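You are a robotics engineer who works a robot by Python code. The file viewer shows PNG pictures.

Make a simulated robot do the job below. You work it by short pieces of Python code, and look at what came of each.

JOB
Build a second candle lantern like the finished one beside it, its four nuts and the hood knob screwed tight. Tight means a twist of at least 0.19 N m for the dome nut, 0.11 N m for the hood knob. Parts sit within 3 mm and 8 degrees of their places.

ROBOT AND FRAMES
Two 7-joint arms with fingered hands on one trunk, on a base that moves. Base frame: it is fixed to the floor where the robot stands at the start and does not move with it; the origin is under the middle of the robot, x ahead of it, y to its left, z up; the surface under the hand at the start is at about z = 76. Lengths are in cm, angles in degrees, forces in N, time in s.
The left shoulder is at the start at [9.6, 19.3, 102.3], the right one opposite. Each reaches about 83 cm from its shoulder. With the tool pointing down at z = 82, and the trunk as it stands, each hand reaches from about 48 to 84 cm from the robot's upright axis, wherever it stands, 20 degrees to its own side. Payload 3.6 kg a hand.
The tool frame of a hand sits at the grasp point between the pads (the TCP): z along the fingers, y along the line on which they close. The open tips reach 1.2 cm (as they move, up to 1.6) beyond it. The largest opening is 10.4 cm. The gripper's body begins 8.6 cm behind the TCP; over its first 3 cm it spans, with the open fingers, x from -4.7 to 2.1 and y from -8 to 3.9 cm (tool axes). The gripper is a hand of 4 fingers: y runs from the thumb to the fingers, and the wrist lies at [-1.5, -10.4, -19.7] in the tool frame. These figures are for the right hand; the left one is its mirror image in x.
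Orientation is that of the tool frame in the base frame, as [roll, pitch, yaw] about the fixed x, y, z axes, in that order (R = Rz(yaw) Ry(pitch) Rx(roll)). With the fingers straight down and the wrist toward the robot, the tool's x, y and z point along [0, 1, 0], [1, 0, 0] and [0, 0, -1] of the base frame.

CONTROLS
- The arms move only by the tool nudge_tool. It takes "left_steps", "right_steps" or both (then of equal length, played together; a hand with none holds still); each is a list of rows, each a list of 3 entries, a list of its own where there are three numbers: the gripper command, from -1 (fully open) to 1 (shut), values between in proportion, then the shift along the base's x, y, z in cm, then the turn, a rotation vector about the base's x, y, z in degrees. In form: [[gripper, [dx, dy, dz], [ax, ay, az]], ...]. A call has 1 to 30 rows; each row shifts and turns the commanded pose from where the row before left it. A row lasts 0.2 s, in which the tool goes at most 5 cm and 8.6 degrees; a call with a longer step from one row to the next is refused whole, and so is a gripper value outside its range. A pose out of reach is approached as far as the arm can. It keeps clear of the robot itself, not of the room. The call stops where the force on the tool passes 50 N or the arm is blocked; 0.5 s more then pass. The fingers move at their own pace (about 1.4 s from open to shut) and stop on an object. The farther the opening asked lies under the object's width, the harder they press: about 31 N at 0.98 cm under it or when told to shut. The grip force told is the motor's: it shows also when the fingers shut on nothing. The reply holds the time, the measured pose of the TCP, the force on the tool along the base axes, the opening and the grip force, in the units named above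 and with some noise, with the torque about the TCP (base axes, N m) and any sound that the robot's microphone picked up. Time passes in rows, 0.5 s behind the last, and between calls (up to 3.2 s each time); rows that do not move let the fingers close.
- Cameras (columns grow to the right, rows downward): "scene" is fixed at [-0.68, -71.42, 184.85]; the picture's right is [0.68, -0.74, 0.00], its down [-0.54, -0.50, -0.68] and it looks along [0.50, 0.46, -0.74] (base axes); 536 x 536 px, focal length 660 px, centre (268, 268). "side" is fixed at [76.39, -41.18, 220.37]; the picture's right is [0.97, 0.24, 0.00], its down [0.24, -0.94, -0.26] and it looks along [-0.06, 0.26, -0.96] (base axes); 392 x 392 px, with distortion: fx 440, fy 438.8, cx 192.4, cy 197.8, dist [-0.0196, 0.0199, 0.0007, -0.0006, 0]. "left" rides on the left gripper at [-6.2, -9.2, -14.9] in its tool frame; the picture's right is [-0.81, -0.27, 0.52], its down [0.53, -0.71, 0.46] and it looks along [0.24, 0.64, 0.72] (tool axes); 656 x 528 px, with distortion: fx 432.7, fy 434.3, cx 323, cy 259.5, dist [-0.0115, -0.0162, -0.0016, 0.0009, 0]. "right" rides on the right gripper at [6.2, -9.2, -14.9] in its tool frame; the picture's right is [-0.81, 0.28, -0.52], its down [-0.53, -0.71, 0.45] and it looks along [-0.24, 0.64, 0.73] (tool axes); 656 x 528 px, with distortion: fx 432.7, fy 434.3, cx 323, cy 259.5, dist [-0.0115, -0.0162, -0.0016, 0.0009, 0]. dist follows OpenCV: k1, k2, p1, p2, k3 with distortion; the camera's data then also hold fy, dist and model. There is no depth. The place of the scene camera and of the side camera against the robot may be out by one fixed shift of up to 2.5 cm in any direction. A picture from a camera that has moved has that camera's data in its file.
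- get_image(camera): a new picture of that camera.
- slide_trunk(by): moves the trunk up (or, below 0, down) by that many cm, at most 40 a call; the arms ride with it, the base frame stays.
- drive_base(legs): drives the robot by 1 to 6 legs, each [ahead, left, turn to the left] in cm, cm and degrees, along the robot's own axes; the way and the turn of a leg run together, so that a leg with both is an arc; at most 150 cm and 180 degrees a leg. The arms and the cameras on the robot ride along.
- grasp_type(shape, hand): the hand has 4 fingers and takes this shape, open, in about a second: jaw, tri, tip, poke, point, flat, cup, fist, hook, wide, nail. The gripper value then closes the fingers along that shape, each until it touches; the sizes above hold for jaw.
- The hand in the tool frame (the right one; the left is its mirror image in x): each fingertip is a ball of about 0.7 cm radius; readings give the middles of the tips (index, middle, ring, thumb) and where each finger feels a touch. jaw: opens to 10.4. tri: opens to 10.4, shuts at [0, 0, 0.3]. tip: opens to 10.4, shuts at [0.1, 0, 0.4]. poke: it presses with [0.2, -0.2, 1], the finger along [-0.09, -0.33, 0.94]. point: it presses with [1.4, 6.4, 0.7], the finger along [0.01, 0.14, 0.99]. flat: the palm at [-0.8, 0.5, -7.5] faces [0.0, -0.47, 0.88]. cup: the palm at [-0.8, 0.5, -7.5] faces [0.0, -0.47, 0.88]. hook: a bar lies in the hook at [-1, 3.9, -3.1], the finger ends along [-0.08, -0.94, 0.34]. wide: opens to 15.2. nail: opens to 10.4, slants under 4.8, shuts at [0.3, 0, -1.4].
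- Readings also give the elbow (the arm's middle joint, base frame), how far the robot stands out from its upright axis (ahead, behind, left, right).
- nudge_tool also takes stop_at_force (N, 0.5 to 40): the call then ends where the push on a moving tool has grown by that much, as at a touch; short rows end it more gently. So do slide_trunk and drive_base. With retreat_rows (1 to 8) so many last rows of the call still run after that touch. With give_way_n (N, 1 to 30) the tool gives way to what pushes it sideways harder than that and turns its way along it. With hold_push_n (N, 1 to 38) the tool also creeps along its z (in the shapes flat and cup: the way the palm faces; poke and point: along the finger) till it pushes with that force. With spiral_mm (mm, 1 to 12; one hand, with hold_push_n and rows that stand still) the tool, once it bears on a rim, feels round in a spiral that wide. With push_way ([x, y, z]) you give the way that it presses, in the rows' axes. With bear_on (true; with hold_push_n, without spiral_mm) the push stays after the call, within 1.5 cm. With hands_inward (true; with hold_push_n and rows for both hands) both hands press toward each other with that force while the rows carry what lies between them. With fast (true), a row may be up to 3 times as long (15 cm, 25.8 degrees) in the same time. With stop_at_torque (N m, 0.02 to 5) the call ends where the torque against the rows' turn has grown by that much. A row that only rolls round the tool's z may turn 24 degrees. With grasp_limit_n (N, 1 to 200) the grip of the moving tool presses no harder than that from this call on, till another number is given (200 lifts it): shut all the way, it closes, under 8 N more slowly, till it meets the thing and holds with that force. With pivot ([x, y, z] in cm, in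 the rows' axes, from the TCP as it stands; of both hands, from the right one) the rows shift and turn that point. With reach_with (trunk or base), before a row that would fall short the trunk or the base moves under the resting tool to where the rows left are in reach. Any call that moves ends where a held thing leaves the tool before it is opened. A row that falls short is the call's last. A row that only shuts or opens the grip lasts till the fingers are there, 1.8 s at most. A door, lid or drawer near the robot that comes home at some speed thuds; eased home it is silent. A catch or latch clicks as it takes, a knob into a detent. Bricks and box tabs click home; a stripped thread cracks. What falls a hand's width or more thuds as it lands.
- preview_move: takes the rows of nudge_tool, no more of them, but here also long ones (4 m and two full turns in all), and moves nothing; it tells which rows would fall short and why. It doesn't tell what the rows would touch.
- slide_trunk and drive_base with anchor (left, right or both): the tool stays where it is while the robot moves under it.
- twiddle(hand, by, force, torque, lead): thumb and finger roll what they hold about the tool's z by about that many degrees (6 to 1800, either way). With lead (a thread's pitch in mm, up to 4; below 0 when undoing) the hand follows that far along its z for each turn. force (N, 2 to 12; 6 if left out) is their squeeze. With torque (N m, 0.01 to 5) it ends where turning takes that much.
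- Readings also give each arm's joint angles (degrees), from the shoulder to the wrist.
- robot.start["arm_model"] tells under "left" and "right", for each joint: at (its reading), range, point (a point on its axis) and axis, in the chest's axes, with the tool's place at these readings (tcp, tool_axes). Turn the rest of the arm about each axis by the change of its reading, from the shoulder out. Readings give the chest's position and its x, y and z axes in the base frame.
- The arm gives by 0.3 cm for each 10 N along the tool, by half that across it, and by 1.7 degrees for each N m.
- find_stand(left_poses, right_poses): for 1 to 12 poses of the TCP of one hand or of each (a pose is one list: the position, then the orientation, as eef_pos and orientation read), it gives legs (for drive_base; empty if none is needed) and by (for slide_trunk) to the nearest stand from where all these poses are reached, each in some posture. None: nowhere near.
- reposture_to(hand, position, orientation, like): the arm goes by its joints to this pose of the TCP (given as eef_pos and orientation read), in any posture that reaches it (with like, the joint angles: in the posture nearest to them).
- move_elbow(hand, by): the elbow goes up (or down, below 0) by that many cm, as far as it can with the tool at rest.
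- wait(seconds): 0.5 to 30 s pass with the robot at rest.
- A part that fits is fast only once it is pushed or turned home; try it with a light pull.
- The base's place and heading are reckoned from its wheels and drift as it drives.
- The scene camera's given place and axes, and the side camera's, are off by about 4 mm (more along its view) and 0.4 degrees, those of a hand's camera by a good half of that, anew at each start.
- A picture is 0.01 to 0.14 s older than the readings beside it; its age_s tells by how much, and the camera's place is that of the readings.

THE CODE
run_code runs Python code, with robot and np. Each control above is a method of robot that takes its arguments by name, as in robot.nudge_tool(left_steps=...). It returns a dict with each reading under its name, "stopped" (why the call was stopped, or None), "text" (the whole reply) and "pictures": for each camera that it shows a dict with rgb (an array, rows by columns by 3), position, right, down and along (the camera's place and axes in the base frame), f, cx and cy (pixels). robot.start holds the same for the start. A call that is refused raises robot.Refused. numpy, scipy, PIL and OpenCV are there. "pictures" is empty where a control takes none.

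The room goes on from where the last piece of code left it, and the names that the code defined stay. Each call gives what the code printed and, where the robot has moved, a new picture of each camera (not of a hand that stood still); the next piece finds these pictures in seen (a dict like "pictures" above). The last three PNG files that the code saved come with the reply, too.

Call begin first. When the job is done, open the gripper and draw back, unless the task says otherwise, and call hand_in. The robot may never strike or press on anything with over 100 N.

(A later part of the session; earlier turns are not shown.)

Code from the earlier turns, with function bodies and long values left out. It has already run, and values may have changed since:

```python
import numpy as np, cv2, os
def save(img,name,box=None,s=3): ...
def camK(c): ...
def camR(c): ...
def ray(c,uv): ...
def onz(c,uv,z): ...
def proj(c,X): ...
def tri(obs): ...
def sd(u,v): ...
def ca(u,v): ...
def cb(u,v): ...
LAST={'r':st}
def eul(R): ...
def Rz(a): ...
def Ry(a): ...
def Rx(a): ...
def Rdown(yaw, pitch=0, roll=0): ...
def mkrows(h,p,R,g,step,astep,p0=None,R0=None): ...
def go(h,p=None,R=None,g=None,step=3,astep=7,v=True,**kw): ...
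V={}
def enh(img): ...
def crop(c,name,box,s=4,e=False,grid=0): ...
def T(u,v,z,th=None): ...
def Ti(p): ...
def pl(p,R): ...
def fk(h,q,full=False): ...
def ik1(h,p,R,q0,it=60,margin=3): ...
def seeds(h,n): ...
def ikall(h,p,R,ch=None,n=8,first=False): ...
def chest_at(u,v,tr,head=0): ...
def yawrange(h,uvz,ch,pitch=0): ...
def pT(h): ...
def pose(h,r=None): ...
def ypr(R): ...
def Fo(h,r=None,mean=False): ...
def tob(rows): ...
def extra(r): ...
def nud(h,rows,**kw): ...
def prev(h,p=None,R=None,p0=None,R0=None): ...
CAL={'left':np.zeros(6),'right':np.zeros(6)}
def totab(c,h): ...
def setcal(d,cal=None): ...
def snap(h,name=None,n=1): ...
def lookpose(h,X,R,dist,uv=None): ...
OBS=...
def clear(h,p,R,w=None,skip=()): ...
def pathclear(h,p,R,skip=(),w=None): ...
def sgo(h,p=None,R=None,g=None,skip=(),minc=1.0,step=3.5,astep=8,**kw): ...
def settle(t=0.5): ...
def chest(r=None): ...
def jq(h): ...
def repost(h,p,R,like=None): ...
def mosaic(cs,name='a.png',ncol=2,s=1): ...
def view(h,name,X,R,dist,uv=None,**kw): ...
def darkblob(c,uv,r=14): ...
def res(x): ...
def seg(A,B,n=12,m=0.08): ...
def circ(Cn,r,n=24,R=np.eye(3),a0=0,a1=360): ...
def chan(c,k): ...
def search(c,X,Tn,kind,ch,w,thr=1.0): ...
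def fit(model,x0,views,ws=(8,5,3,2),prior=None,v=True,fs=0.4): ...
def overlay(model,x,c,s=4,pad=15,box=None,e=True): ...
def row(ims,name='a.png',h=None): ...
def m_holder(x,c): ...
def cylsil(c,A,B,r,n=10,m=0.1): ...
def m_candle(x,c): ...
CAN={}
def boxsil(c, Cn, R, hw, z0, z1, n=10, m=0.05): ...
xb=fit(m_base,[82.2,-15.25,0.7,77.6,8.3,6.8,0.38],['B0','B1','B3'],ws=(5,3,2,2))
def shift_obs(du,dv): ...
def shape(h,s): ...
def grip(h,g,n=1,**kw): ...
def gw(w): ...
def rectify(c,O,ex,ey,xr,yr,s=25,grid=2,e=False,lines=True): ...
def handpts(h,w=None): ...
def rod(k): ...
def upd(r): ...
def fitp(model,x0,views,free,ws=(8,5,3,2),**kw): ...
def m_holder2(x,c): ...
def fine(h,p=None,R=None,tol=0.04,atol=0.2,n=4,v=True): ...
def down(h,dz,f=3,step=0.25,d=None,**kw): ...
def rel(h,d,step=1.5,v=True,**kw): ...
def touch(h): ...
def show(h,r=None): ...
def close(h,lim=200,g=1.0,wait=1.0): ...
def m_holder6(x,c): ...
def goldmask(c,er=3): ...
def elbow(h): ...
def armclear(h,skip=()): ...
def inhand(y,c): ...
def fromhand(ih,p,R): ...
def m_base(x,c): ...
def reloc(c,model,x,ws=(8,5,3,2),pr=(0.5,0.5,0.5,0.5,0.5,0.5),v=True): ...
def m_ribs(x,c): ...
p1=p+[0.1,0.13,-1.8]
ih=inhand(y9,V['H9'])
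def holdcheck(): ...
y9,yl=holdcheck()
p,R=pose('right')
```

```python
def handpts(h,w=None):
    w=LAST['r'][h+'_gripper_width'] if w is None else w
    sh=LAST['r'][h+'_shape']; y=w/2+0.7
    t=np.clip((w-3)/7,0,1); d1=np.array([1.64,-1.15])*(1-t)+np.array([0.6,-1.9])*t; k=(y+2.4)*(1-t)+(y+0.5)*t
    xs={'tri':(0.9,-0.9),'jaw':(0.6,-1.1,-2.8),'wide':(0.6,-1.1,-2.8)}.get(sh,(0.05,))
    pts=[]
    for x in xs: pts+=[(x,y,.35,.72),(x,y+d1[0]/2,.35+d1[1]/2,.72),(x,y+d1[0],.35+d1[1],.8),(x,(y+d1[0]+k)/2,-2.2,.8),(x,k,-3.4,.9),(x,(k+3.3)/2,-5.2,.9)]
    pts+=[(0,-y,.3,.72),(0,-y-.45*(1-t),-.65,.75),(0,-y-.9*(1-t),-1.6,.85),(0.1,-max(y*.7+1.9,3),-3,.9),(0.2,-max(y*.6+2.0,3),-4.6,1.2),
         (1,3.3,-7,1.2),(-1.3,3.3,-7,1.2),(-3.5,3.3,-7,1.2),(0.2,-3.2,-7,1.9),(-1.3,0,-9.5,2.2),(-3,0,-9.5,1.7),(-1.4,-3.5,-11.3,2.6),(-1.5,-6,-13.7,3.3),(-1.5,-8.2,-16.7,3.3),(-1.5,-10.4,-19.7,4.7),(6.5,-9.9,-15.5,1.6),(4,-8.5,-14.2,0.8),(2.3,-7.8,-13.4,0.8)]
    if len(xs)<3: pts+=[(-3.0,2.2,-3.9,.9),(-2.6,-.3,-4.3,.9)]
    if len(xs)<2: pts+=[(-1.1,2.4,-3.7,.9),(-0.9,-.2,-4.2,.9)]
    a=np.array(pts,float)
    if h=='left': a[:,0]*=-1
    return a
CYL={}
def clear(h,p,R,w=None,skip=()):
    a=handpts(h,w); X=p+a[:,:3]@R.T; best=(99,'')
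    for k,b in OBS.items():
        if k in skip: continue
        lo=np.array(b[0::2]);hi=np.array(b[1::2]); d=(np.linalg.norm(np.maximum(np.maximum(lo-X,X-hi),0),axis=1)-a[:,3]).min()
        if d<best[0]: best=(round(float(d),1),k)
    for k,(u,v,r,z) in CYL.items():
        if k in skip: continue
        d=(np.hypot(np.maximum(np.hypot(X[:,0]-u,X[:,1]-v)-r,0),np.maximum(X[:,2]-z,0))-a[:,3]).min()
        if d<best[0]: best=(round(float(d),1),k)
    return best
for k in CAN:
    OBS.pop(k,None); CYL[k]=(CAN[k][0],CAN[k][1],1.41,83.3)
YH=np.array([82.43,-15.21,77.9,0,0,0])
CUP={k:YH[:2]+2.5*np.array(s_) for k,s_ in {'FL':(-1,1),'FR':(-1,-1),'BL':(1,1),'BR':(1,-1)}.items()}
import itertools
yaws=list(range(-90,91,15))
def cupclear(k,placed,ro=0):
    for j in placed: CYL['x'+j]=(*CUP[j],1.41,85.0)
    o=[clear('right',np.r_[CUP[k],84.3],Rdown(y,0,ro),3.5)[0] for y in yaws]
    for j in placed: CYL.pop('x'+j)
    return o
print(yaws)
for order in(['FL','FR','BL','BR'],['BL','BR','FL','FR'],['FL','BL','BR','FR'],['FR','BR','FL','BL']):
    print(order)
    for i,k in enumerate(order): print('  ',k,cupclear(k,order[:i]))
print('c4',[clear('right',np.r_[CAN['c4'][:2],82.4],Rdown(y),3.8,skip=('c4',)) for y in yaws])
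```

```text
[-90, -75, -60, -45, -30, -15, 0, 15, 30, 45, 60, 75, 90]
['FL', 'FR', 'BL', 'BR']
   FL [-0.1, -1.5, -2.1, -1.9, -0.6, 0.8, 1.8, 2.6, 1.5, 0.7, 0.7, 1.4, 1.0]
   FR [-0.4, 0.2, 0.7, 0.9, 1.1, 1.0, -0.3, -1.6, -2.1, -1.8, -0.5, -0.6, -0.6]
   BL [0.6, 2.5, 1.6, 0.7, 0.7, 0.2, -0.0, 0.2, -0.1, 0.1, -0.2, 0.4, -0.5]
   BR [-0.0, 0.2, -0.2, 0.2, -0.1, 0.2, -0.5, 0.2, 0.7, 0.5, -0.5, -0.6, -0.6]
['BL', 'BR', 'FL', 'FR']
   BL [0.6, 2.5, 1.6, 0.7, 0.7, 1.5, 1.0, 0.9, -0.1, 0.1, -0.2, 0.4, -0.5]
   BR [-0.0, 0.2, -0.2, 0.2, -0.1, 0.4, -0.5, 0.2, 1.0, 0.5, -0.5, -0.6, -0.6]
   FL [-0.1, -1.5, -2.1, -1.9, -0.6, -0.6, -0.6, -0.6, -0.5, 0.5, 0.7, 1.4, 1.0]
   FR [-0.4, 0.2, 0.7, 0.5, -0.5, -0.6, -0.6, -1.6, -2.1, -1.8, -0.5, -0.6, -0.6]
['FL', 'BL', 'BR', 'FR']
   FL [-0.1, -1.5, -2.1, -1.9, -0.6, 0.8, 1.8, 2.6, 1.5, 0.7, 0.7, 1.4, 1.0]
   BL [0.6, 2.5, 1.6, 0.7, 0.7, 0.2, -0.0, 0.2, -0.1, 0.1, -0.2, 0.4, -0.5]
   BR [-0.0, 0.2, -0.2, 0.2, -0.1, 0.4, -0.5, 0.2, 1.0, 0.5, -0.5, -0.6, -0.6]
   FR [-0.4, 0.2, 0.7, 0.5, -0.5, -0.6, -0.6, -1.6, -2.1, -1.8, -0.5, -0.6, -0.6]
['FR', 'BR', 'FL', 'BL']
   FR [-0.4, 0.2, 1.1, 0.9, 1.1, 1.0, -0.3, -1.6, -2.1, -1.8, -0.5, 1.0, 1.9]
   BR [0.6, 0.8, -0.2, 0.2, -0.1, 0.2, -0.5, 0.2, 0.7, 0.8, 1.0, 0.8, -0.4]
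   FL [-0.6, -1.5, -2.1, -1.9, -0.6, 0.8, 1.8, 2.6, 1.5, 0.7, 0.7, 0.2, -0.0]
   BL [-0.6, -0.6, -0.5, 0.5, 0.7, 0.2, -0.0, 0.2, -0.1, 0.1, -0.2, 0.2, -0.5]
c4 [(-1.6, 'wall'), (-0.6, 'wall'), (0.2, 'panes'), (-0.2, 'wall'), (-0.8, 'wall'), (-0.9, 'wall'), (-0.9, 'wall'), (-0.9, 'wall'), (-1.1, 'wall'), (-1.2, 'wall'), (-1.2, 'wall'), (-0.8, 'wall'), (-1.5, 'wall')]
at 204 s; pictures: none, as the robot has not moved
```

```python
def best_orient(p,w,skip=(),yaws=range(-80,81,10),ros=(-16,-8,0,8,16),pis=(-6,0,6),top=5,h='right'):
    L=[(clear(h,p,Rdown(y,pi,ro),w,skip),y,pi,ro) for y in yaws for ro in ros for pi in pis]
    L.sort(key=lambda a:-(a[0][0]-0.015*abs(a[3])-0.04*abs(a[2]))); return L[:top]
for order in(['FL','FR','BL','BR'],['FR','BR','FL','BL'],['FR','FL','BR','BL']):
    print(order)
    for i,k in enumerate(order):
        for j in order[:i]: CYL['x'+j]=(*CUP[j],1.41,85.0)
        print('  ',k,best_orient(np.r_[CUP[k],84.3],3.4,top=4))
        for j in order[:i]: CYL.pop('x'+j)
print(best_orient(np.r_[CAN['c4'][:2],82.4],3.6,('c4',),pis=(0,6,12),ros=(-16,-8,0,8,16,24),top=8))
for n in('H0','F3','B1'):
    c=V[n]; print(n)
row([rectify('H0',[93,-60,76],[0,-1,0],[-1,0,0],(-8,16),(-5,5),30,1,True),rectify('B1',[93,-15,76],[0,-1,0],[-1,0,0],(-12,12),(-5,5),30,1,True)])
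```

```text
['FL', 'FR', 'BL', 'BR']
   FL [((2.9, 'FL'), 20, -6, 0), ((2.7, 'FR'), 70, -6, 0), ((2.8, 'FL'), 40, -6, -8), ((2.8, 'FR'), 50, -6, -8)]
   FR [((2.7, 'xFL'), 0, 0, -16), ((2.8, 'xFL'), 0, 6, -16), ((2.2, 'FL'), -10, 0, -8), ((2.3, 'xFL'), 10, 0, -16)]
   BL [((2.5, 'FL'), -70, 0, 0), ((2.6, 'xFL'), -70, -6, 0), ((2.2, 'BL'), -80, 0, 0), ((2.2, 'xFL'), -60, 0, -8)]
   BR [((0.8, 'BR'), 40, 0, 0), ((0.7, 'xFR'), 30, 0, 0), ((0.7, 'xBL'), 40, 0, -8), ((0.8, 'BR'), 40, -6, 0)]
['FR', 'BR', 'FL', 'BL']
   FR [((3.0, 'FL'), 0, 0, -16), ((3.0, 'FR'), 0, 6, -16), ((2.5, 'BR'), 70, 0, 16), ((2.6, 'FR'), 80, -6, 8)]
   BR [((2.5, 'FR'), 80, 6, -16), ((2.0, 'BR'), 80, 0, -8), ((1.9, 'FR'), 80, -6, -8), ((1.6, 'BR'), -80, 0, 8)]
   FL [((2.4, 'FL'), 10, 0, 0), ((2.4, 'FR'), 20, 0, 0), ((2.6, 'xFR'), 20, -6, 0), ((2.4, 'FL'), 10, -6, 0)]
   BL [((0.7, 'FL'), -30, 0, 0), ((0.8, 'xBR'), -40, 0, -8), ((0.8, 'xFL'), -30, 0, -8), ((0.9, 'xBR'), -40, 0, -16)]
['FR', 'FL', 'BR', 'BL']
   FR [((3.0, 'FL'), 0, 0, -16), ((3.0, 'FR'), 0, 6, -16), ((2.5, 'BR'), 70, 0, 16), ((2.6, 'FR'), 80, -6, 8)]
   FL [((2.4, 'FL'), 10, 0, 0), ((2.4, 'FR'), 20, 0, 0), ((2.6, 'xFR'), 20, -6, 0), ((2.4, 'FL'), 10, -6, 0)]
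   BR [((2.5, 'xFL'), 80, 6, -16), ((2.0, 'BR'), 80, 0, -8), ((1.9, 'FR'), 80, -6, -8), ((1.6, 'BR'), -80, 0, 8)]
   BL [((0.7, 'FL'), -30, 0, 0), ((0.8, 'xBR'), -40, 0, -8), ((0.8, 'xFL'), -30, 0, -8), ((0.9, 'xBR'), -40, 0, -16)]
[((1.5, 'wall'), 80, 0, -16), ((1.6, 'wall'), 80, 6, -16), ((1.8, 'wall'), 80, 12, -16), ((1.6, 'wall'), 70, 12, -16), ((1.3, 'wall'), 70, 6, -16), ((1.0, 'wall'), 70, 0, -16), ((1.4, 'wall'), 60, 12, -16), ((0.9, 'wall'), -50, 0, 24)]
H0
F3
B1
at 204 s; pictures: a.png
```

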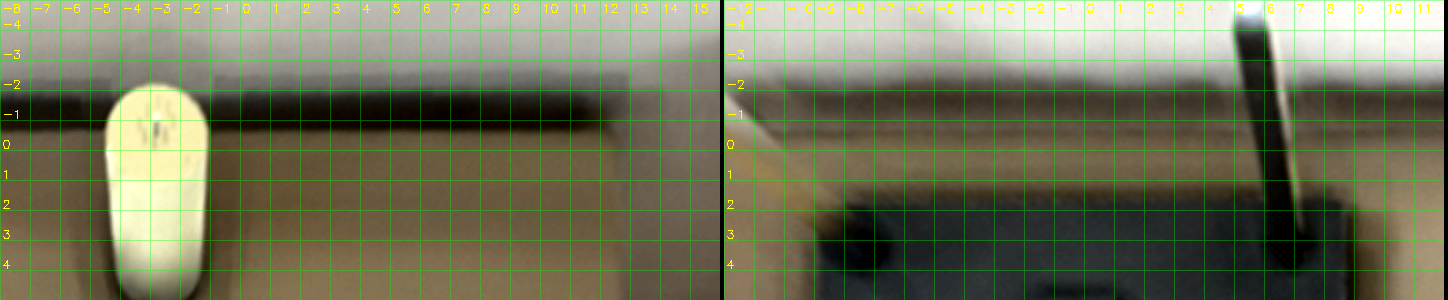

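```python
def wallpatch(n,U,vr,zr):
    im=rectify(n,[U,0,0],[0,1,0],[0,0,1],vr,zr,8,0).astype(float).mean(2)
    c=V[n]; m=dict(c); f=c['rgb'].astype(float); sat=np.abs(f[...,0]-f[...,2])/(f.mean(2)+1); g=f.mean(2)
    loc=np.abs(cv2.GaussianBlur(g,(0,0),1)-cv2.GaussianBlur(g,(0,0),5))
    bad=cv2.dilate((loc>4).astype(np.uint8),np.ones((15,15),np.uint8))>0
    bad[140:,300:]|=(c['h']=='right'); bad[140:,:340]|=(c['h']=='left')
    m['rgb']=np.repeat(((~bad)*255).astype(np.uint8)[...,None],3,2)
    w=(rectify(m,[U,0,0],[0,1,0],[0,0,1],vr,zr,8,0)[...,0]>250).astype(float)
    def nb(s): return cv2.GaussianBlur(im*w,(0,0),s)/(cv2.GaussianBlur(w,(0,0),s)+1e-6)
    return nb(2)-nb(10),cv2.erode(w,np.ones((15,15)))
for a,b in[('B0','B1'),('B1','B3'),('B0','B3'),('B1','LB0'),('B3','LB0'),('H9','B1')]:
    o=[]
    for U in np.arange(92,99.1,0.5):
        A,wa=wallpatch(a,U,(-45,0),(80,105));B,wb=wallpatch(b,U,(-45,0),(80,105)); w=wa*wb
        o.append((A*B*w).sum()/np.sqrt((A*A*w).sum()*(B*B*w).sum()+1e-9))
    print(a,b,np.arange(92,99.1,0.5)[np.argmax(o)],np.round(o,2))
```

```text
B0 B1 95.0 [0.41 0.48 0.54 0.61 0.66 0.72 0.73 0.67 0.56 0.51 0.41 0.33 0.29 0.3  0.19]
B1 B3 94.5 [0.07 0.21 0.36 0.52 0.65 0.71 0.7  0.5  0.31 0.33 0.42 0.46 0.37 0.39 0.31]
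B0 B3 94.5 [0.72 0.78 0.81 0.85 0.87 0.88 0.88 0.86 0.83 0.8  0.76 0.71 0.68 0.64 0.61]
B1 LB0 98.0 [ 0.    0.   -0.5   0.01  0.69  0.25  0.    0.08  0.44  0.85  0.87  0.84  1.    0.    0.  ]
B3 LB0 97.5 [ 0.08  0.05  0.01 -0.11 -0.11 -0.04 -0.02  0.47  0.32  0.25  0.39  0.49  0.47  0.41  0.4 ]
H9 B1 96.5 [-0.02  0.12  0.15  0.07  0.08  0.05  0.05  0.02 -0.06  0.28 -0.52 -0.84 -0.86 -0.6  -0.28]
at 204 s; pictures: none, as the robot has not moved
```

```python
OBS['wall']=(94.5,200,-200,200,0,300)
def handmask(c,er=3):
    f=c['rgb'].astype(float); hand=(f[...,2]>0.97*f[...,0])
    c['mask']=cv2.dilate(hand.astype(np.uint8),np.ones((2*er+1,2*er+1),np.uint8))>0; return c
GC=np.array([0,0.05,0.33])
def hover_candle(k,Rg,back=(0,0)):
    x=CAN[k]
    sgo('right',np.r_[x[:2]+back,90]-Rg@GC,Rg,g=gw(4.4),step=2.5); settle(); handmask(snap('right','C0',2))
    x=fitp(m_candle,[x[0],x[1],83.2,1.41],['C0'],[0,1],ws=(10,6,3,2))
    sgo('right',np.r_[x[:2],85.3]-Rg@GC,Rg,step=1.5,skip=(k,),minc=0.3); settle(); handmask(snap('right','C1',2))
    x=fitp(m_candle,x,['C1'],[0,1],ws=(10,6,3,2)); CAN[k]=x
    row([overlay(m_candle,x,n,3,40) for n in('C0','C1')],h=350)
def grab_candle(k,Rg,lim=10):
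    x=CAN[k]; fine('right',np.r_[x[:2],84.6]-Rg@GC,Rg,tol=0.08,v=False)
    r=go('right',np.r_[x[:2],82.1]-Rg@GC,Rg,step=0.5,stop_at_force=3)
    if r['stopped']: return False
    fine('right',np.r_[x[:2],82.1]-Rg@GC,Rg,tol=0.08,n=2)
    close('right',lim); r=rel('right',[0,0,3],0.6); CYL.pop(k,None); return not r['stopped']
Rg=Rdown(10,0,-8)
sgo('right',[66,-36,103],Rg)
hover_candle('c1',Rg)
```

```text
r p [ 65.7  -35.77 103.18] ypr [ 9.8  0.2 -7.9] F [ 0.7 -0.4 -0.7] M [-0.01 -0.02 -0.03] w 9.26 gf 0.0 
Traceback (most recent call last):
  File "code51", line 22, in <module>
    hover_candle('c1',Rg)
    ~~~~~~~~~~~~^^^^^^^^^
  File "code51", line 9, in hover_candle
    sgo('right',np.r_[x[:2]+back,90]-Rg@GC,Rg,g=gw(4.4),step=2.5); settle(); handmask(snap('right','C0',2))
    ~~~^^^^^^^^^^^^^^^^^^^^^^^^^^^^^^^^^^^^^^^^^^^^^^^^^^^^^^^^^^
  File "code13", line 78, in sgo
    if c[0]<minc: raise RuntimeError(f'clearance {c} for {p}')
                  ^^^^^^^^^^^^^^^^^^^^^^^^^^^^^^^^^^^^^^^^^^^^
RuntimeError: clearance (-0.9, 'panes') for [ 63.76 -40.33  90.33]
at 206 s; pictures: scene, right, side
```

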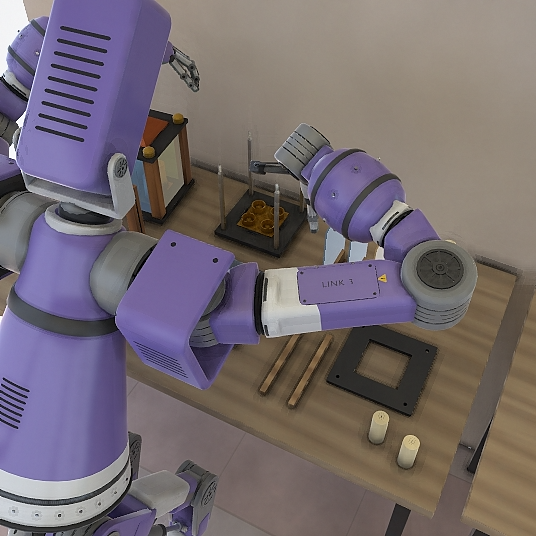

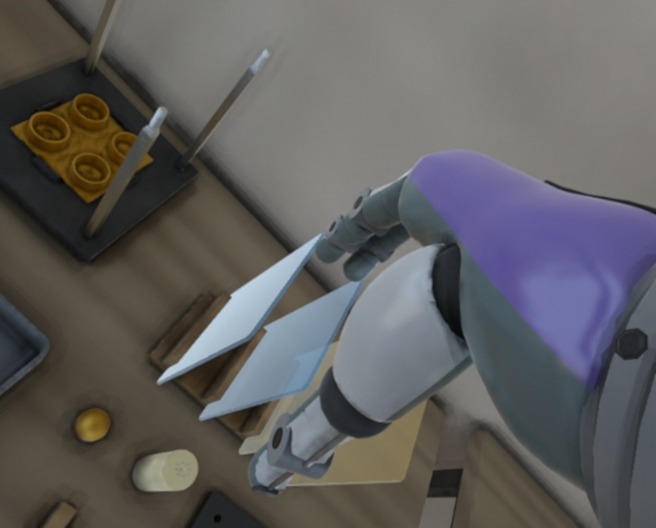

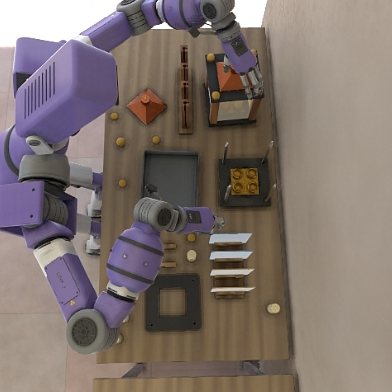

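```python
Rg=Rdown(75,0,-8)
grip('right',gw(4.4))
print([ (y,clear('right',np.r_[CAN['c1'][:2],82.4],Rdown(y,0,-8),4.4,('c1',))) for y in(45,60,75,90)])
sgo('right',[63,-40,101],Rg)
hover_candle('c1',Rg); print(jq('right'),armclear('right'))
```

```text
[(45, (-0.4, 'panes')), (60, (-0.1, 'panes')), (75, (0.4, 'panes')), (90, (1.2, 'panes'))]
r p [ 63.33 -40.03 100.8 ] ypr [75.3 -0.  -8. ] F [0.6 0.9 0.8] M [ 0.01 -0.07  0.  ] w 4.34 gf 0.0 
r p [ 63.54 -40.47  90.33] ypr [75.2 -0.  -8. ] F [0.4 0.4 0.6] M [0.03 0.03 0.06] w 4.34 gf 0.0 
fit [ 63.92 -40.49] n 32 med 0.11 inl 1.0
r p [ 63.8  -40.4   85.67] ypr [74.7  0.1 -7.9] F [ 0.2  0.8 -0.1] M [ 0.    0.01 -0.03] w 4.34 gf 0.1 
fit [ 64.02 -40.3 ] n 32 med 0.11 inl 1.0
[ 109.3   79.2 -100.3  113.8  105.8  -41.6  -55.4] (13.4, 'panes')
at 214 s; pictures: scene, right, side, a.png
```

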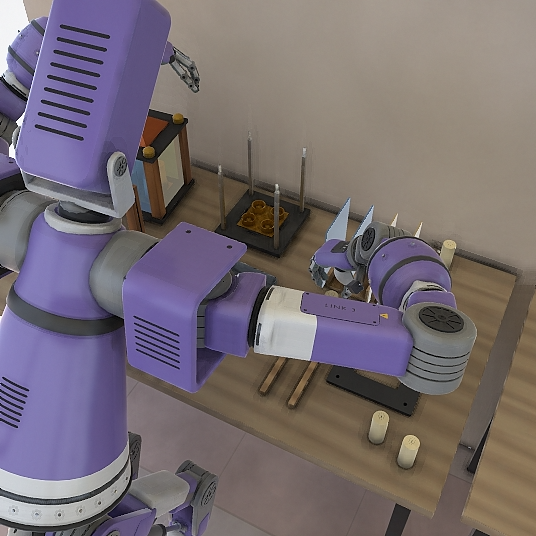

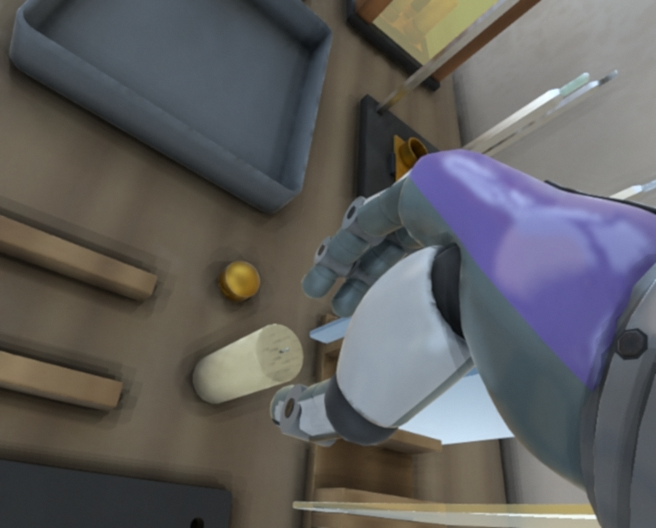

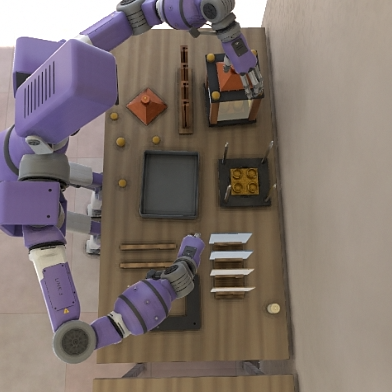

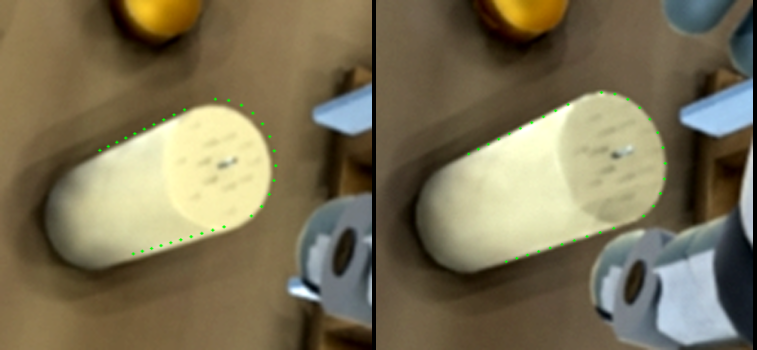

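```python
ok=grab_candle('c1',Rg); print(ok)
if ok:
    settle(); show('right'); handmask(snap('right','C2',2))
    rel('right',[-1,0,19],2.5)
    Rp=Rdown(-8,0,-8)
    sgo('right',[66,-30,106],Rdown(20,0,-8),step=2.5,astep=6)
    sgo('right',np.r_[CUP['FR'],106]-Rp@GC,Rp,step=2.5,astep=6); print(elbow('right'),jq('right'))
    crop(V['C2'],'a.png',(170,240,420,500),3,True)
```

```text
r p [ 64.04 -40.41  82.58] ypr [74.7 -0.  -8. ] F [ 0.2 -0.3  0.5] M [ 0.01 -0.02  0.  ] w 4.34 gf 0.0 
r p [ 64.03 -40.36  82.5 ] ypr [75.3 -0.  -8. ] F [-0.8 -0.7  0. ] M [-0.02 -0.03  0.  ] w 4.34 gf 0.0 
r p [ 64.03 -40.33  82.52] ypr [75.3 -0.  -8. ] F [-0.2  0.   0.1] M [ 0.01  0.02 -0.02] w 2.0 gf 10.0 touch [[0.67, 1.3, 0.39], [-0.62, 1.07, 0.28], None, [0.08, -1.38, 0.32]]
r p [ 63.92 -40.33  85.5 ] ypr [75.3 -0.  -8. ] F [-0.3  0.7 -0.2] M [-0.02  0.01  0.01] w 1.97 gf 9.9 touch [[0.72, 1.32, 0.34], [-0.59, 1.1, 0.31], None, [0.12, -1.38, 0.22]]
True
r p [ 63.95 -40.35  85.55] ypr [75.3 -0.  -8. ] F [-0.2 -0.2 -0.4] M [-0.06  0.04  0.01] w 2.01 gf 10.0 touch [[0.66, 1.33, 0.45], [-0.69, 1.09, 0.26], None, [0.12, -1.4, 0.33]]
r p [ 62.79 -40.24 104.37] ypr [75.3 -0.  -8. ] F [-0.2 -0.1 -0.4] M [-0.03 -0.02 -0.01] w 2.03 gf 9.8 touch [[0.69, 1.36, 0.37], [-0.68, 1.1, 0.33], None, [0.1, -1.46, 0.31]]
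r p [ 66.17 -29.94 106.12] ypr [19.8  0.2 -7.9] F [ 0.1 -0.2 -0.6] M [ 0.   -0.02  0.  ] w 2.02 gf 10.1 touch [[0.68, 1.25, 0.44], [-0.72, 1.09, 0.24], None, [0.09, -1.35, 0.3]]
r p [ 79.72 -17.66 106.33] ypr [-7.9 -0.3 -8. ] F [ 0.5 -0.1  0.2] M [-0.03  0.03  0.  ] w 2.03 gf 10.0 touch [[0.67, 1.27, 0.43], [-0.67, 1.06, 0.25], None, [0.1, -1.42, 0.35]]
[ 57.47 -41.   122.7 ] [129.1  18.4 -88.1  88.2  62.7 -94.   72.6]
at 230 s; pictures: scene, right, side, a.png
```

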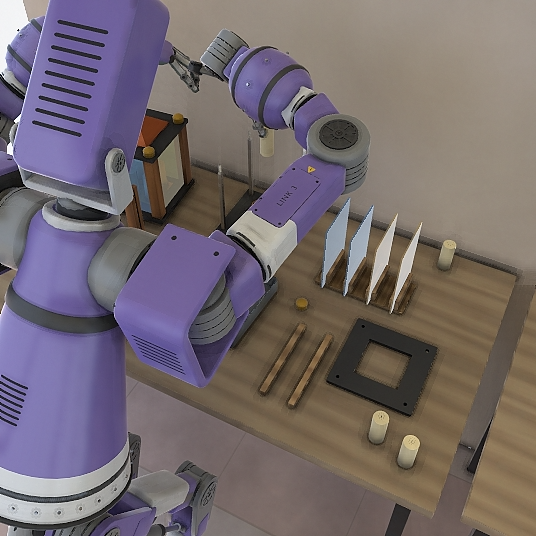

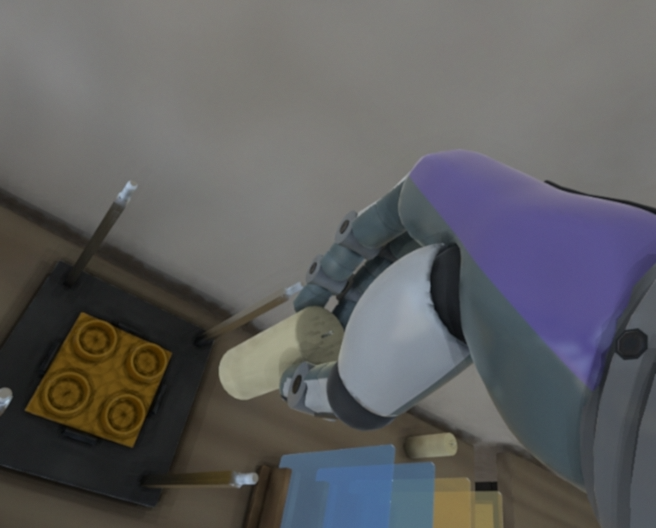

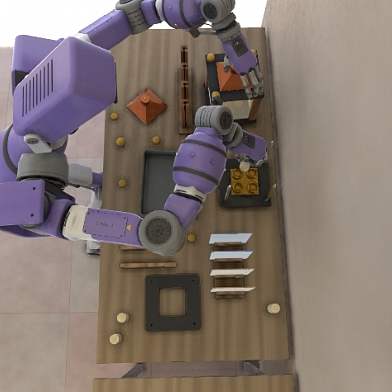

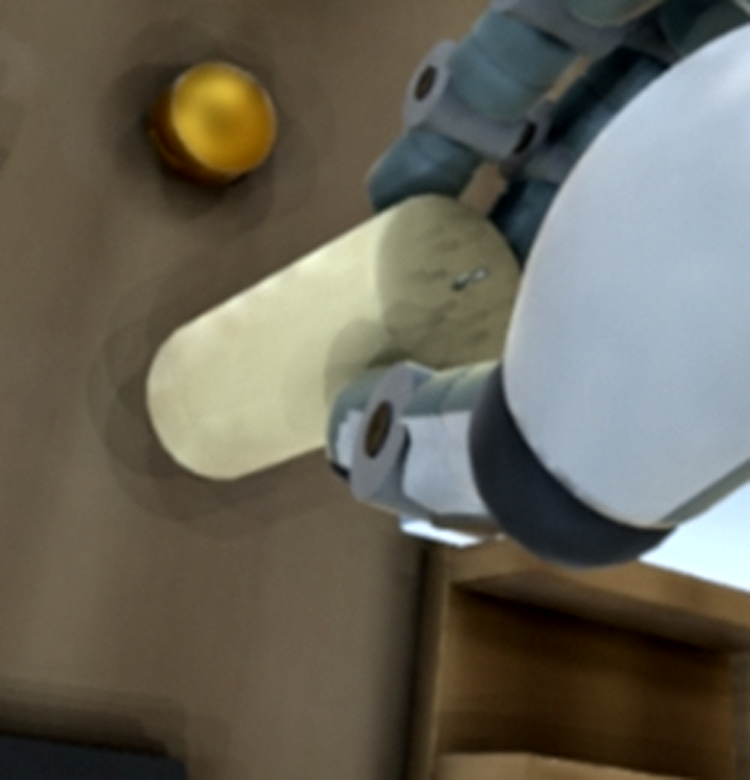

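```python
CL=7.1
def tiltR(a,b): return Ry(a)@Rx(-b)   # axis leans toward +u by a, toward +v by b
def m_cheld(x,c):
    B=np.array(x[:3]); R=tiltR(x[3],x[4]); A=B+R[:,2]*CL
    out=[(s_,'edge','rgb') for s_ in cylsil(c,B,A,1.41,16,0.04)]
    d=R.T@(c['position']-B); a=np.degrees(np.arctan2(d[1],d[0]))
    out.append((circ(B,1.40,14,R,a-75,a+86),'edge','rgb'))
    out.append((circ(A,1.40,10,R,a+105,a+270),'edge','rgb'))
    return out
def candlemask(c):
    f=c['rgb'].astype(float); m=(f[...,1]>0.9*f[...,0])&(f[...,2]<0.85*f[...,1])&(f[...,1]>70)
    return cv2.morphologyEx(m.astype(np.uint8),cv2.MORPH_OPEN,np.ones((3,3),np.uint8))>0
def regholder(c):
    f=c['rgb'].astype(float); g=((f[...,2]<0.45*f[...,0])&(f[...,0]>40)).astype(np.uint8)
    near=cv2.dilate(g,np.ones((13,13),np.uint8))>0
    c['mask']=(~near)|(cv2.dilate((candlemask(c)|(f.mean(2)>170)).astype(np.uint8),np.ones((7,7),np.uint8))>0)
    reloc(c,m_holder6,YH,ws=(6,4,3,2),pr=(.3,.3,.3,.2,.2,.2),v=False); del c['mask']
def see_candle(x0):
    a=snap('right','C3',2); b=snap('left','C4',2)
    for c in(a,b):
        regholder(c); cm=candlemask(c); c['mask']=~(cv2.dilate(cm.astype(np.uint8),np.ones((13,13),np.uint8))>0)
    print('cal',(a['cal']-CAL['right']).round(2),(b['cal']-CAL['left']).round(2))
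    x=fit(m_cheld,x0,[a,b],ws=(8,5,3,2))
    row([overlay(lambda y,c:m_cheld(y,c)+m_holder6(YH,c)[4:],x,c,s_,10) for c,s_ in((a,3),(b,5))],h=520)
    return x
def lower_candle(k,Rp,z=87.0):
    p=np.r_[CUP[k],z]-Rp@GC
    for zz in(96,z):
        p_=p.copy(); p_[2]=zz+0.33; r=go('right',p_,Rp,step=0.5,stop_at_force=3,v=False)
        if r['stopped']: return None
    settle(); show('right'); print(armclear('right'),clear('right',*pose('right')))
    p,R=pose('right'); return see_candle(np.r_[p+R@GC-[0,0,6.1],0,0])
xc=lower_candle('FR',Rp); print(xc[:2]-CUP['FR'])
```

```text
r p [ 80.1  -17.67  87.36] ypr [-8.1  0.1 -8.2] F [-0.4  0.4 -0.3] M [ 0.01  0.02 -0.02] w 2.03 gf 9.8 touch [[0.73, 1.31, 0.34], [-0.75, 1.11, 0.24], None, [0.11, -1.32, 0.31]]
(8.6, 'FR') (2.6, 'FR')
cal [-0.13  0.02  0.21 -0.09 -0.05 -0.15] [-0.03  0.06 -0.16  0.06 -0.03 -0.  ]
fit [ 80.09 -17.71  81.02  -0.43   2.89] n 89 med 0.2 inl 0.9
[0.16 0.  ]
at 239 s; pictures: scene, right, side, a.png
```

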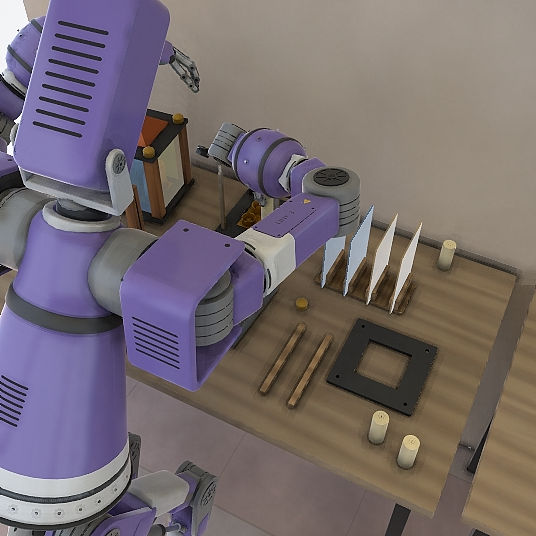

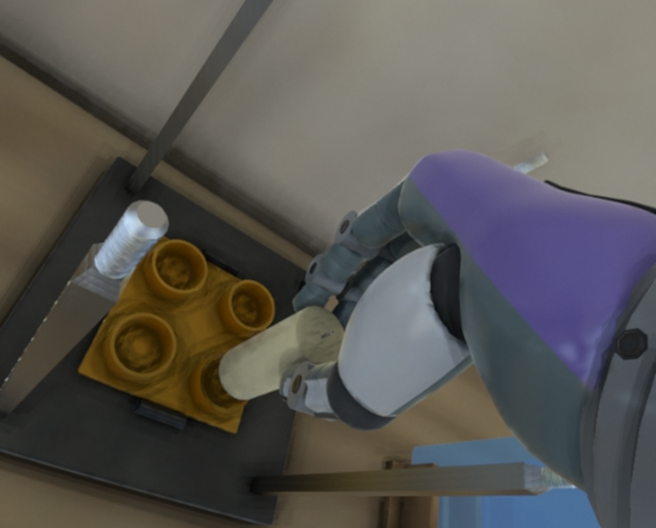

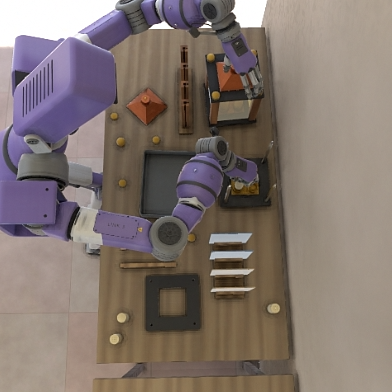

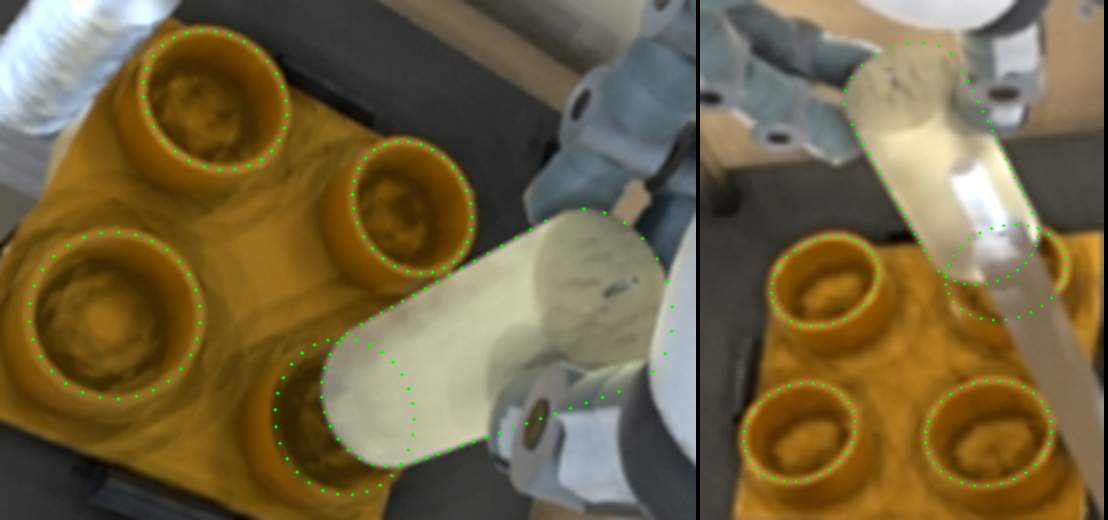

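```python
def align(h,B,Robj,Bt,Rt=np.eye(3),tol=0.05,**kw):
    p,R=pose(h); D=Rt@Robj.T; fine(h,np.array(Bt)+D@(p-np.array(B)),D@R,tol=tol,**kw)
def insert_candle(k,xc):
    align('right',xc[:3],tiltR(xc[3],xc[4]),np.r_[CUP[k],79.95])
    xc=see_candle(np.r_[CUP[k],79.95,0,0]); print('off',xc[:2]-CUP[k])
    if np.linalg.norm(xc[:2]-CUP[k])>0.05: align('right',xc[:3],np.eye(3),np.r_[CUP[k],xc[2]],tol=0.04)
    z0=pose('right')[0][2]
    r=down('right',xc[2]-77.9+0.4,2.5,0.12); zb=xc[2]-(z0-pose('right')[0][2]); print('foot z',zb)
    return zb
zb=insert_candle('FR',xc)
xc=see_candle(np.r_[CUP['FR'],zb,0,0])
```

```text
r p [ 79.81 -17.88  86.3 ] ypr [-8.1 -0.6 -5.6] F [-1.3 -0.5  0. ] M [-0.02 -0.01  0.  ] w 2.06 gf 9.9 touch [[0.66, 1.28, 0.37], [-0.65, 1.13, 0.31], None, [0.16, -1.34, 0.34]]
cal [-0.02  0.16  0.08 -0.07 -0.02  0.01] [-0.03  0.06 -0.14  0.06 -0.03  0.01]
fit [ 79.91 -17.76  79.86   0.95  -0.41] n 70 med 0.2 inl 0.9
off [-0.02 -0.05]
r p [ 79.86 -17.8   86.29] ypr [-8.2 -0.6 -5.5] F [-0.   0.2  0. ] M [-0.01 -0.03  0.01] w 2.06 gf 10.4 touch [[0.67, 1.29, 0.42], [-0.67, 1.12, 0.26], None, [0.08, -1.37, 0.28]]
   >> stopped in row 19 (right hand): the force on the tool changed by as much as was asked; the commanded pose now lies on the row's line, as far along as the tool got
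r p [ 79.75 -17.8   84.33] ypr [-8.1 -0.6 -5.6] F [ 1.  -0.8  1.6] M [-0.01 -0.04 -0.03] w 2.05 gf 9.9 touch [[0.68, 1.33, 0.38], [-0.65, 1.14, 0.34], None, [0.15, -1.41, 0.29]]
foot z 77.90032011597698
cal [-0.17  0.07  0.13 -0.12 -0.04  0.01] [-0.04  0.05 -0.15  0.06 -0.03  0.01]
fit [ 79.92 -17.76  77.87  -0.02   0.66] n 68 med 0.15 inl 0.9
at 247 s; pictures: scene, right, side, a.png
```

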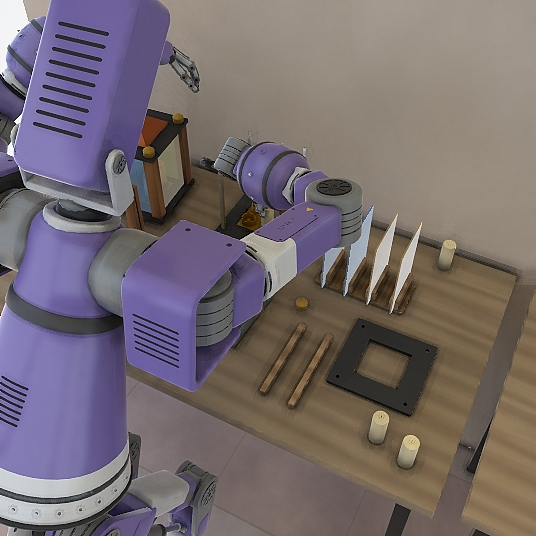

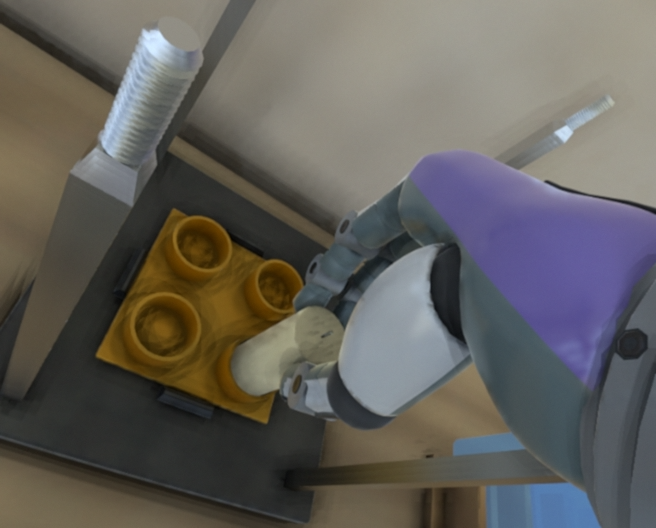

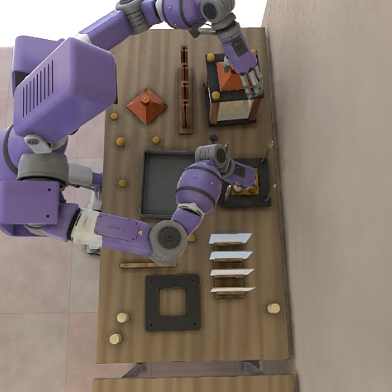

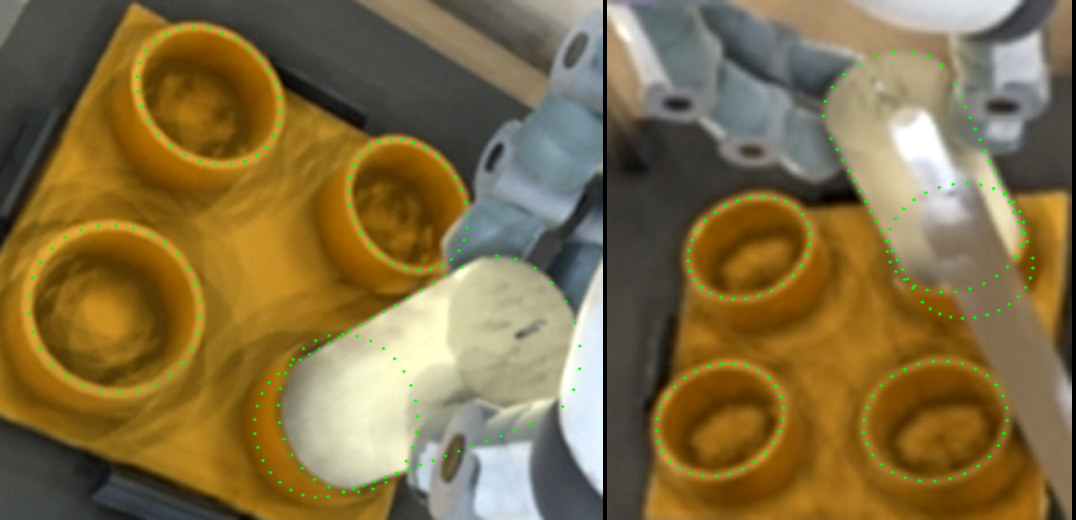

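```python
def release(h,w,n=4):
    w0=LAST['r'][h+'_gripper_width']
    nud(h,[[gw(x),[0,0,0],[0,0,0]] for x in list(np.linspace(w0+0.3,w,n))+[w,w]]); settle(); show(h)
def leave_candle(k):
    release('right',3.4); r=rel('right',[0,0,2.5],0.5,stop_at_force=3)
    if r['stopped']: raise RuntimeError('stop')
    rel('right',[0,0,15],2); CYL['x'+k]=(*CUP[k],1.41,85.0)
leave_candle('FR')
Rg=Rdown(35,0,0)
sgo('right',[62,-45,102],Rdown(25,0,0),g=gw(4.4))
print([(y,clear('right',np.r_[CAN['c2'][:2],82.4],Rdown(y),4.4,('c2',)),prev('right',np.r_[CAN['c2'][:2],82.4],Rdown(y))[:60]) for y in(0,20,35,50)])
sgo('right',[46,-58,96],Rg)
hover_candle('c2',Rg); print(jq('right'),armclear('right'),elbow('right'))
```

```text
r p [ 79.74 -17.8   84.31] ypr [-8.1 -0.6 -5.6] F [-0.1  0.1 -0.1] M [-0.    0.03  0.01] w 3.32 gf 0.1 
r p [ 79.74 -17.84  86.89] ypr [-8.1 -0.6 -5.5] F [-0.3  0.6  0.2] M [0.01 0.01 0.02] w 3.32 gf 0.0 
r p [ 79.93 -18.03 101.96] ypr [-8.5 -0.6 -5.5] F [ 0.8 -0.4 -0.2] M [ 0.01 -0.   -0.03] w 3.32 gf 0.0 
r p [ 61.64 -44.52 101.64] ypr [25.   0.4  0.4] F [ 0.4 -0.1 -0.4] M [-0.06 -0.    0.  ] w 4.26 gf 0.1 
[(0, (3.4, 'c3'), 'every row is in reach\nright fingertips at the last pose, as '), (20, (3.0, 'c3'), 'every row is in reach\nright fingertips at the last pose, as '), (35, (2.1, 'c3'), 'every row is in reach\nright fingertips at the last pose, as '), (50, (1.3, 'c3'), 'every row is in reach\nright fingertips at the last pose, as ')]
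r p [ 46.11 -58.21  96.22] ypr [35.  -0.4 -0.3] F [-0.5  0.   0.8] M [ 0.03 -0.01  0.01] w 4.26 gf 0.0 
r p [ 42.4  -59.17  90.23] ypr [35.   0.1  0.1] F [ 0.4  0.3 -0.1] M [ 0.04 -0.   -0.03] w 4.26 gf 0.1 
fit [ 42.4  -59.06] n 32 med 0.06 inl 1.0
r p [ 42.51 -59.04  85.69] ypr [35.2 -0.1  0. ] F [-0.7  0.5  0.7] M [ 0.01 -0.   -0.02] w 4.26 gf 0.0 
fit [ 42.39 -59.12] n 27 med 0.17 inl 1.0
[ 127.9  135.2 -115.4  120.4  106.6  -55.1  -59.8] (25.8, 'table') [  7.6  -57.99 112.25]
at 261 s; pictures: scene, right, side, a.png
```

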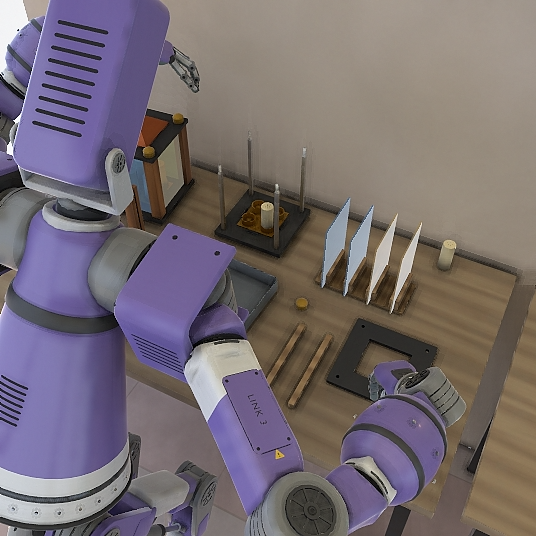

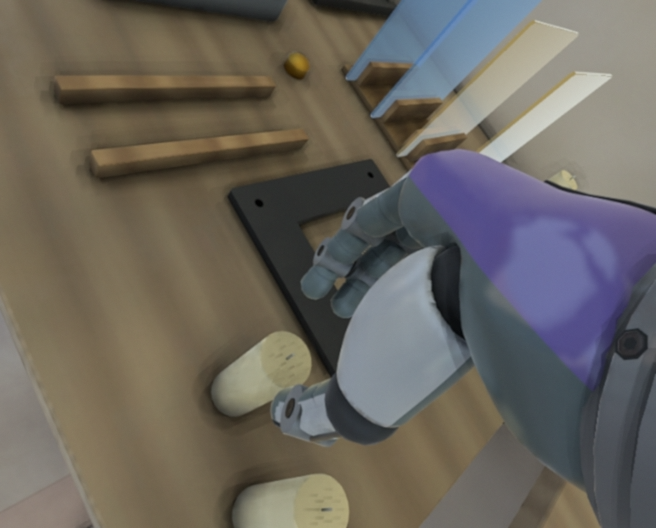

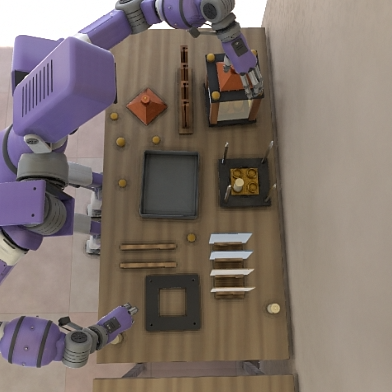

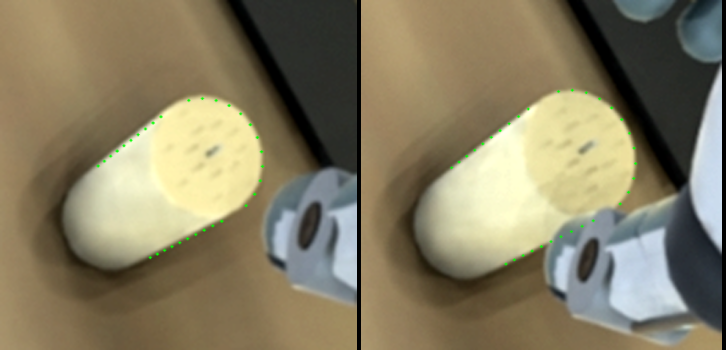

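```python
def elbow_up(h,zmin,by=10):
    if elbow(h)[2]<zmin: upd(robot.move_elbow(hand=h,by=by))
ok=grab_candle('c2',Rg); print(ok)
if ok:
    rel('right',[2,1,10],2.5,v=False)
    Rp=Rdown(14,0,0)
    sgo('right',[62,-45,106],Rdown(25,0,0),step=3,astep=6)
    sgo('right',np.r_[CUP['FL'],106]-Rp@GC,Rp,step=3,astep=6); elbow_up('right',119); print(elbow('right'),jq('right'))
    xc=lower_candle('FL',Rp); print(xc[:2]-CUP['FL'])
```

```text
r p [ 42.4  -59.04  82.32] ypr [35.  -0.1  0.3] F [0.1 0.3 0.3] M [ 0.02 -0.01 -0.02] w 4.26 gf 0.2 
r p [ 42.19 -59.29  82.28] ypr [35.  -0.   0.1] F [0.7 0.5 0.9] M [-0.01 -0.02 -0.02] w 4.26 gf 0.0 
r p [ 42.2  -59.26  82.28] ypr [35.  -0.   0.2] F [-0.1 -0.1 -0.2] M [ 0.05 -0.01  0.03] w 2.01 gf 10.0 touch [[0.86, 1.27, 0.38], [-0.59, 1.16, 0.42], None, [0.02, -1.36, 0.21]]
r p [ 42.31 -59.15  85.38] ypr [35.  -0.   0.1] F [ 0.9 -0.5  0. ] M [ 0.01 -0.01  0.02] w 1.98 gf 9.8 touch [[0.77, 1.35, 0.34], [-0.61, 1.18, 0.37], None, [-0.03, -1.39, 0.27]]
True
r p [ 61.76 -44.94 105.92] ypr [25.3 -0.  -0. ] F [ 0.3 -0.4  0.2] M [-0.01  0.    0.05] w 2.07 gf 10.2 touch [[0.71, 1.2, 0.41], [-0.57, 1.06, 0.42], None, [0.13, -1.38, 0.28]]
r p [ 80.05 -12.7  106.23] ypr [13.9 -0.3 -0.1] F [ 0.6  0.6 -0.8] M [ 0.01  0.02 -0.01] w 2.07 gf 9.9 touch [[0.73, 1.25, 0.44], [-0.66, 1.1, 0.38], None, [0.12, -1.35, 0.32]]
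[ 57.86 -41.88 119.54] [122.6  19.7 -79.2  87.8  63.9 -80.8  54.3]
r p [ 79.81 -12.79  87.15] ypr [13.9 -0.   0.1] F [-0.2 -0.2 -0.4] M [0.01 0.02 0.01] w 2.11 gf 10.1 touch [[0.74, 1.13, 0.38], [-0.75, 1.12, 0.26], None, [-0.02, -1.39, 0.31]]
(7.9, 'FR') (2.6, 'FL')
cal [-0.07  0.06  0.06 -0.04 -0.01 -0.04] [-0.01  0.05 -0.13  0.06 -0.01 -0.02]
fit [ 79.99 -12.96  81.13  -2.68   2.38] n 76 med 0.22 inl 0.92
[ 0.06 -0.25]
at 286 s; pictures: scene, right, side, a.png
```

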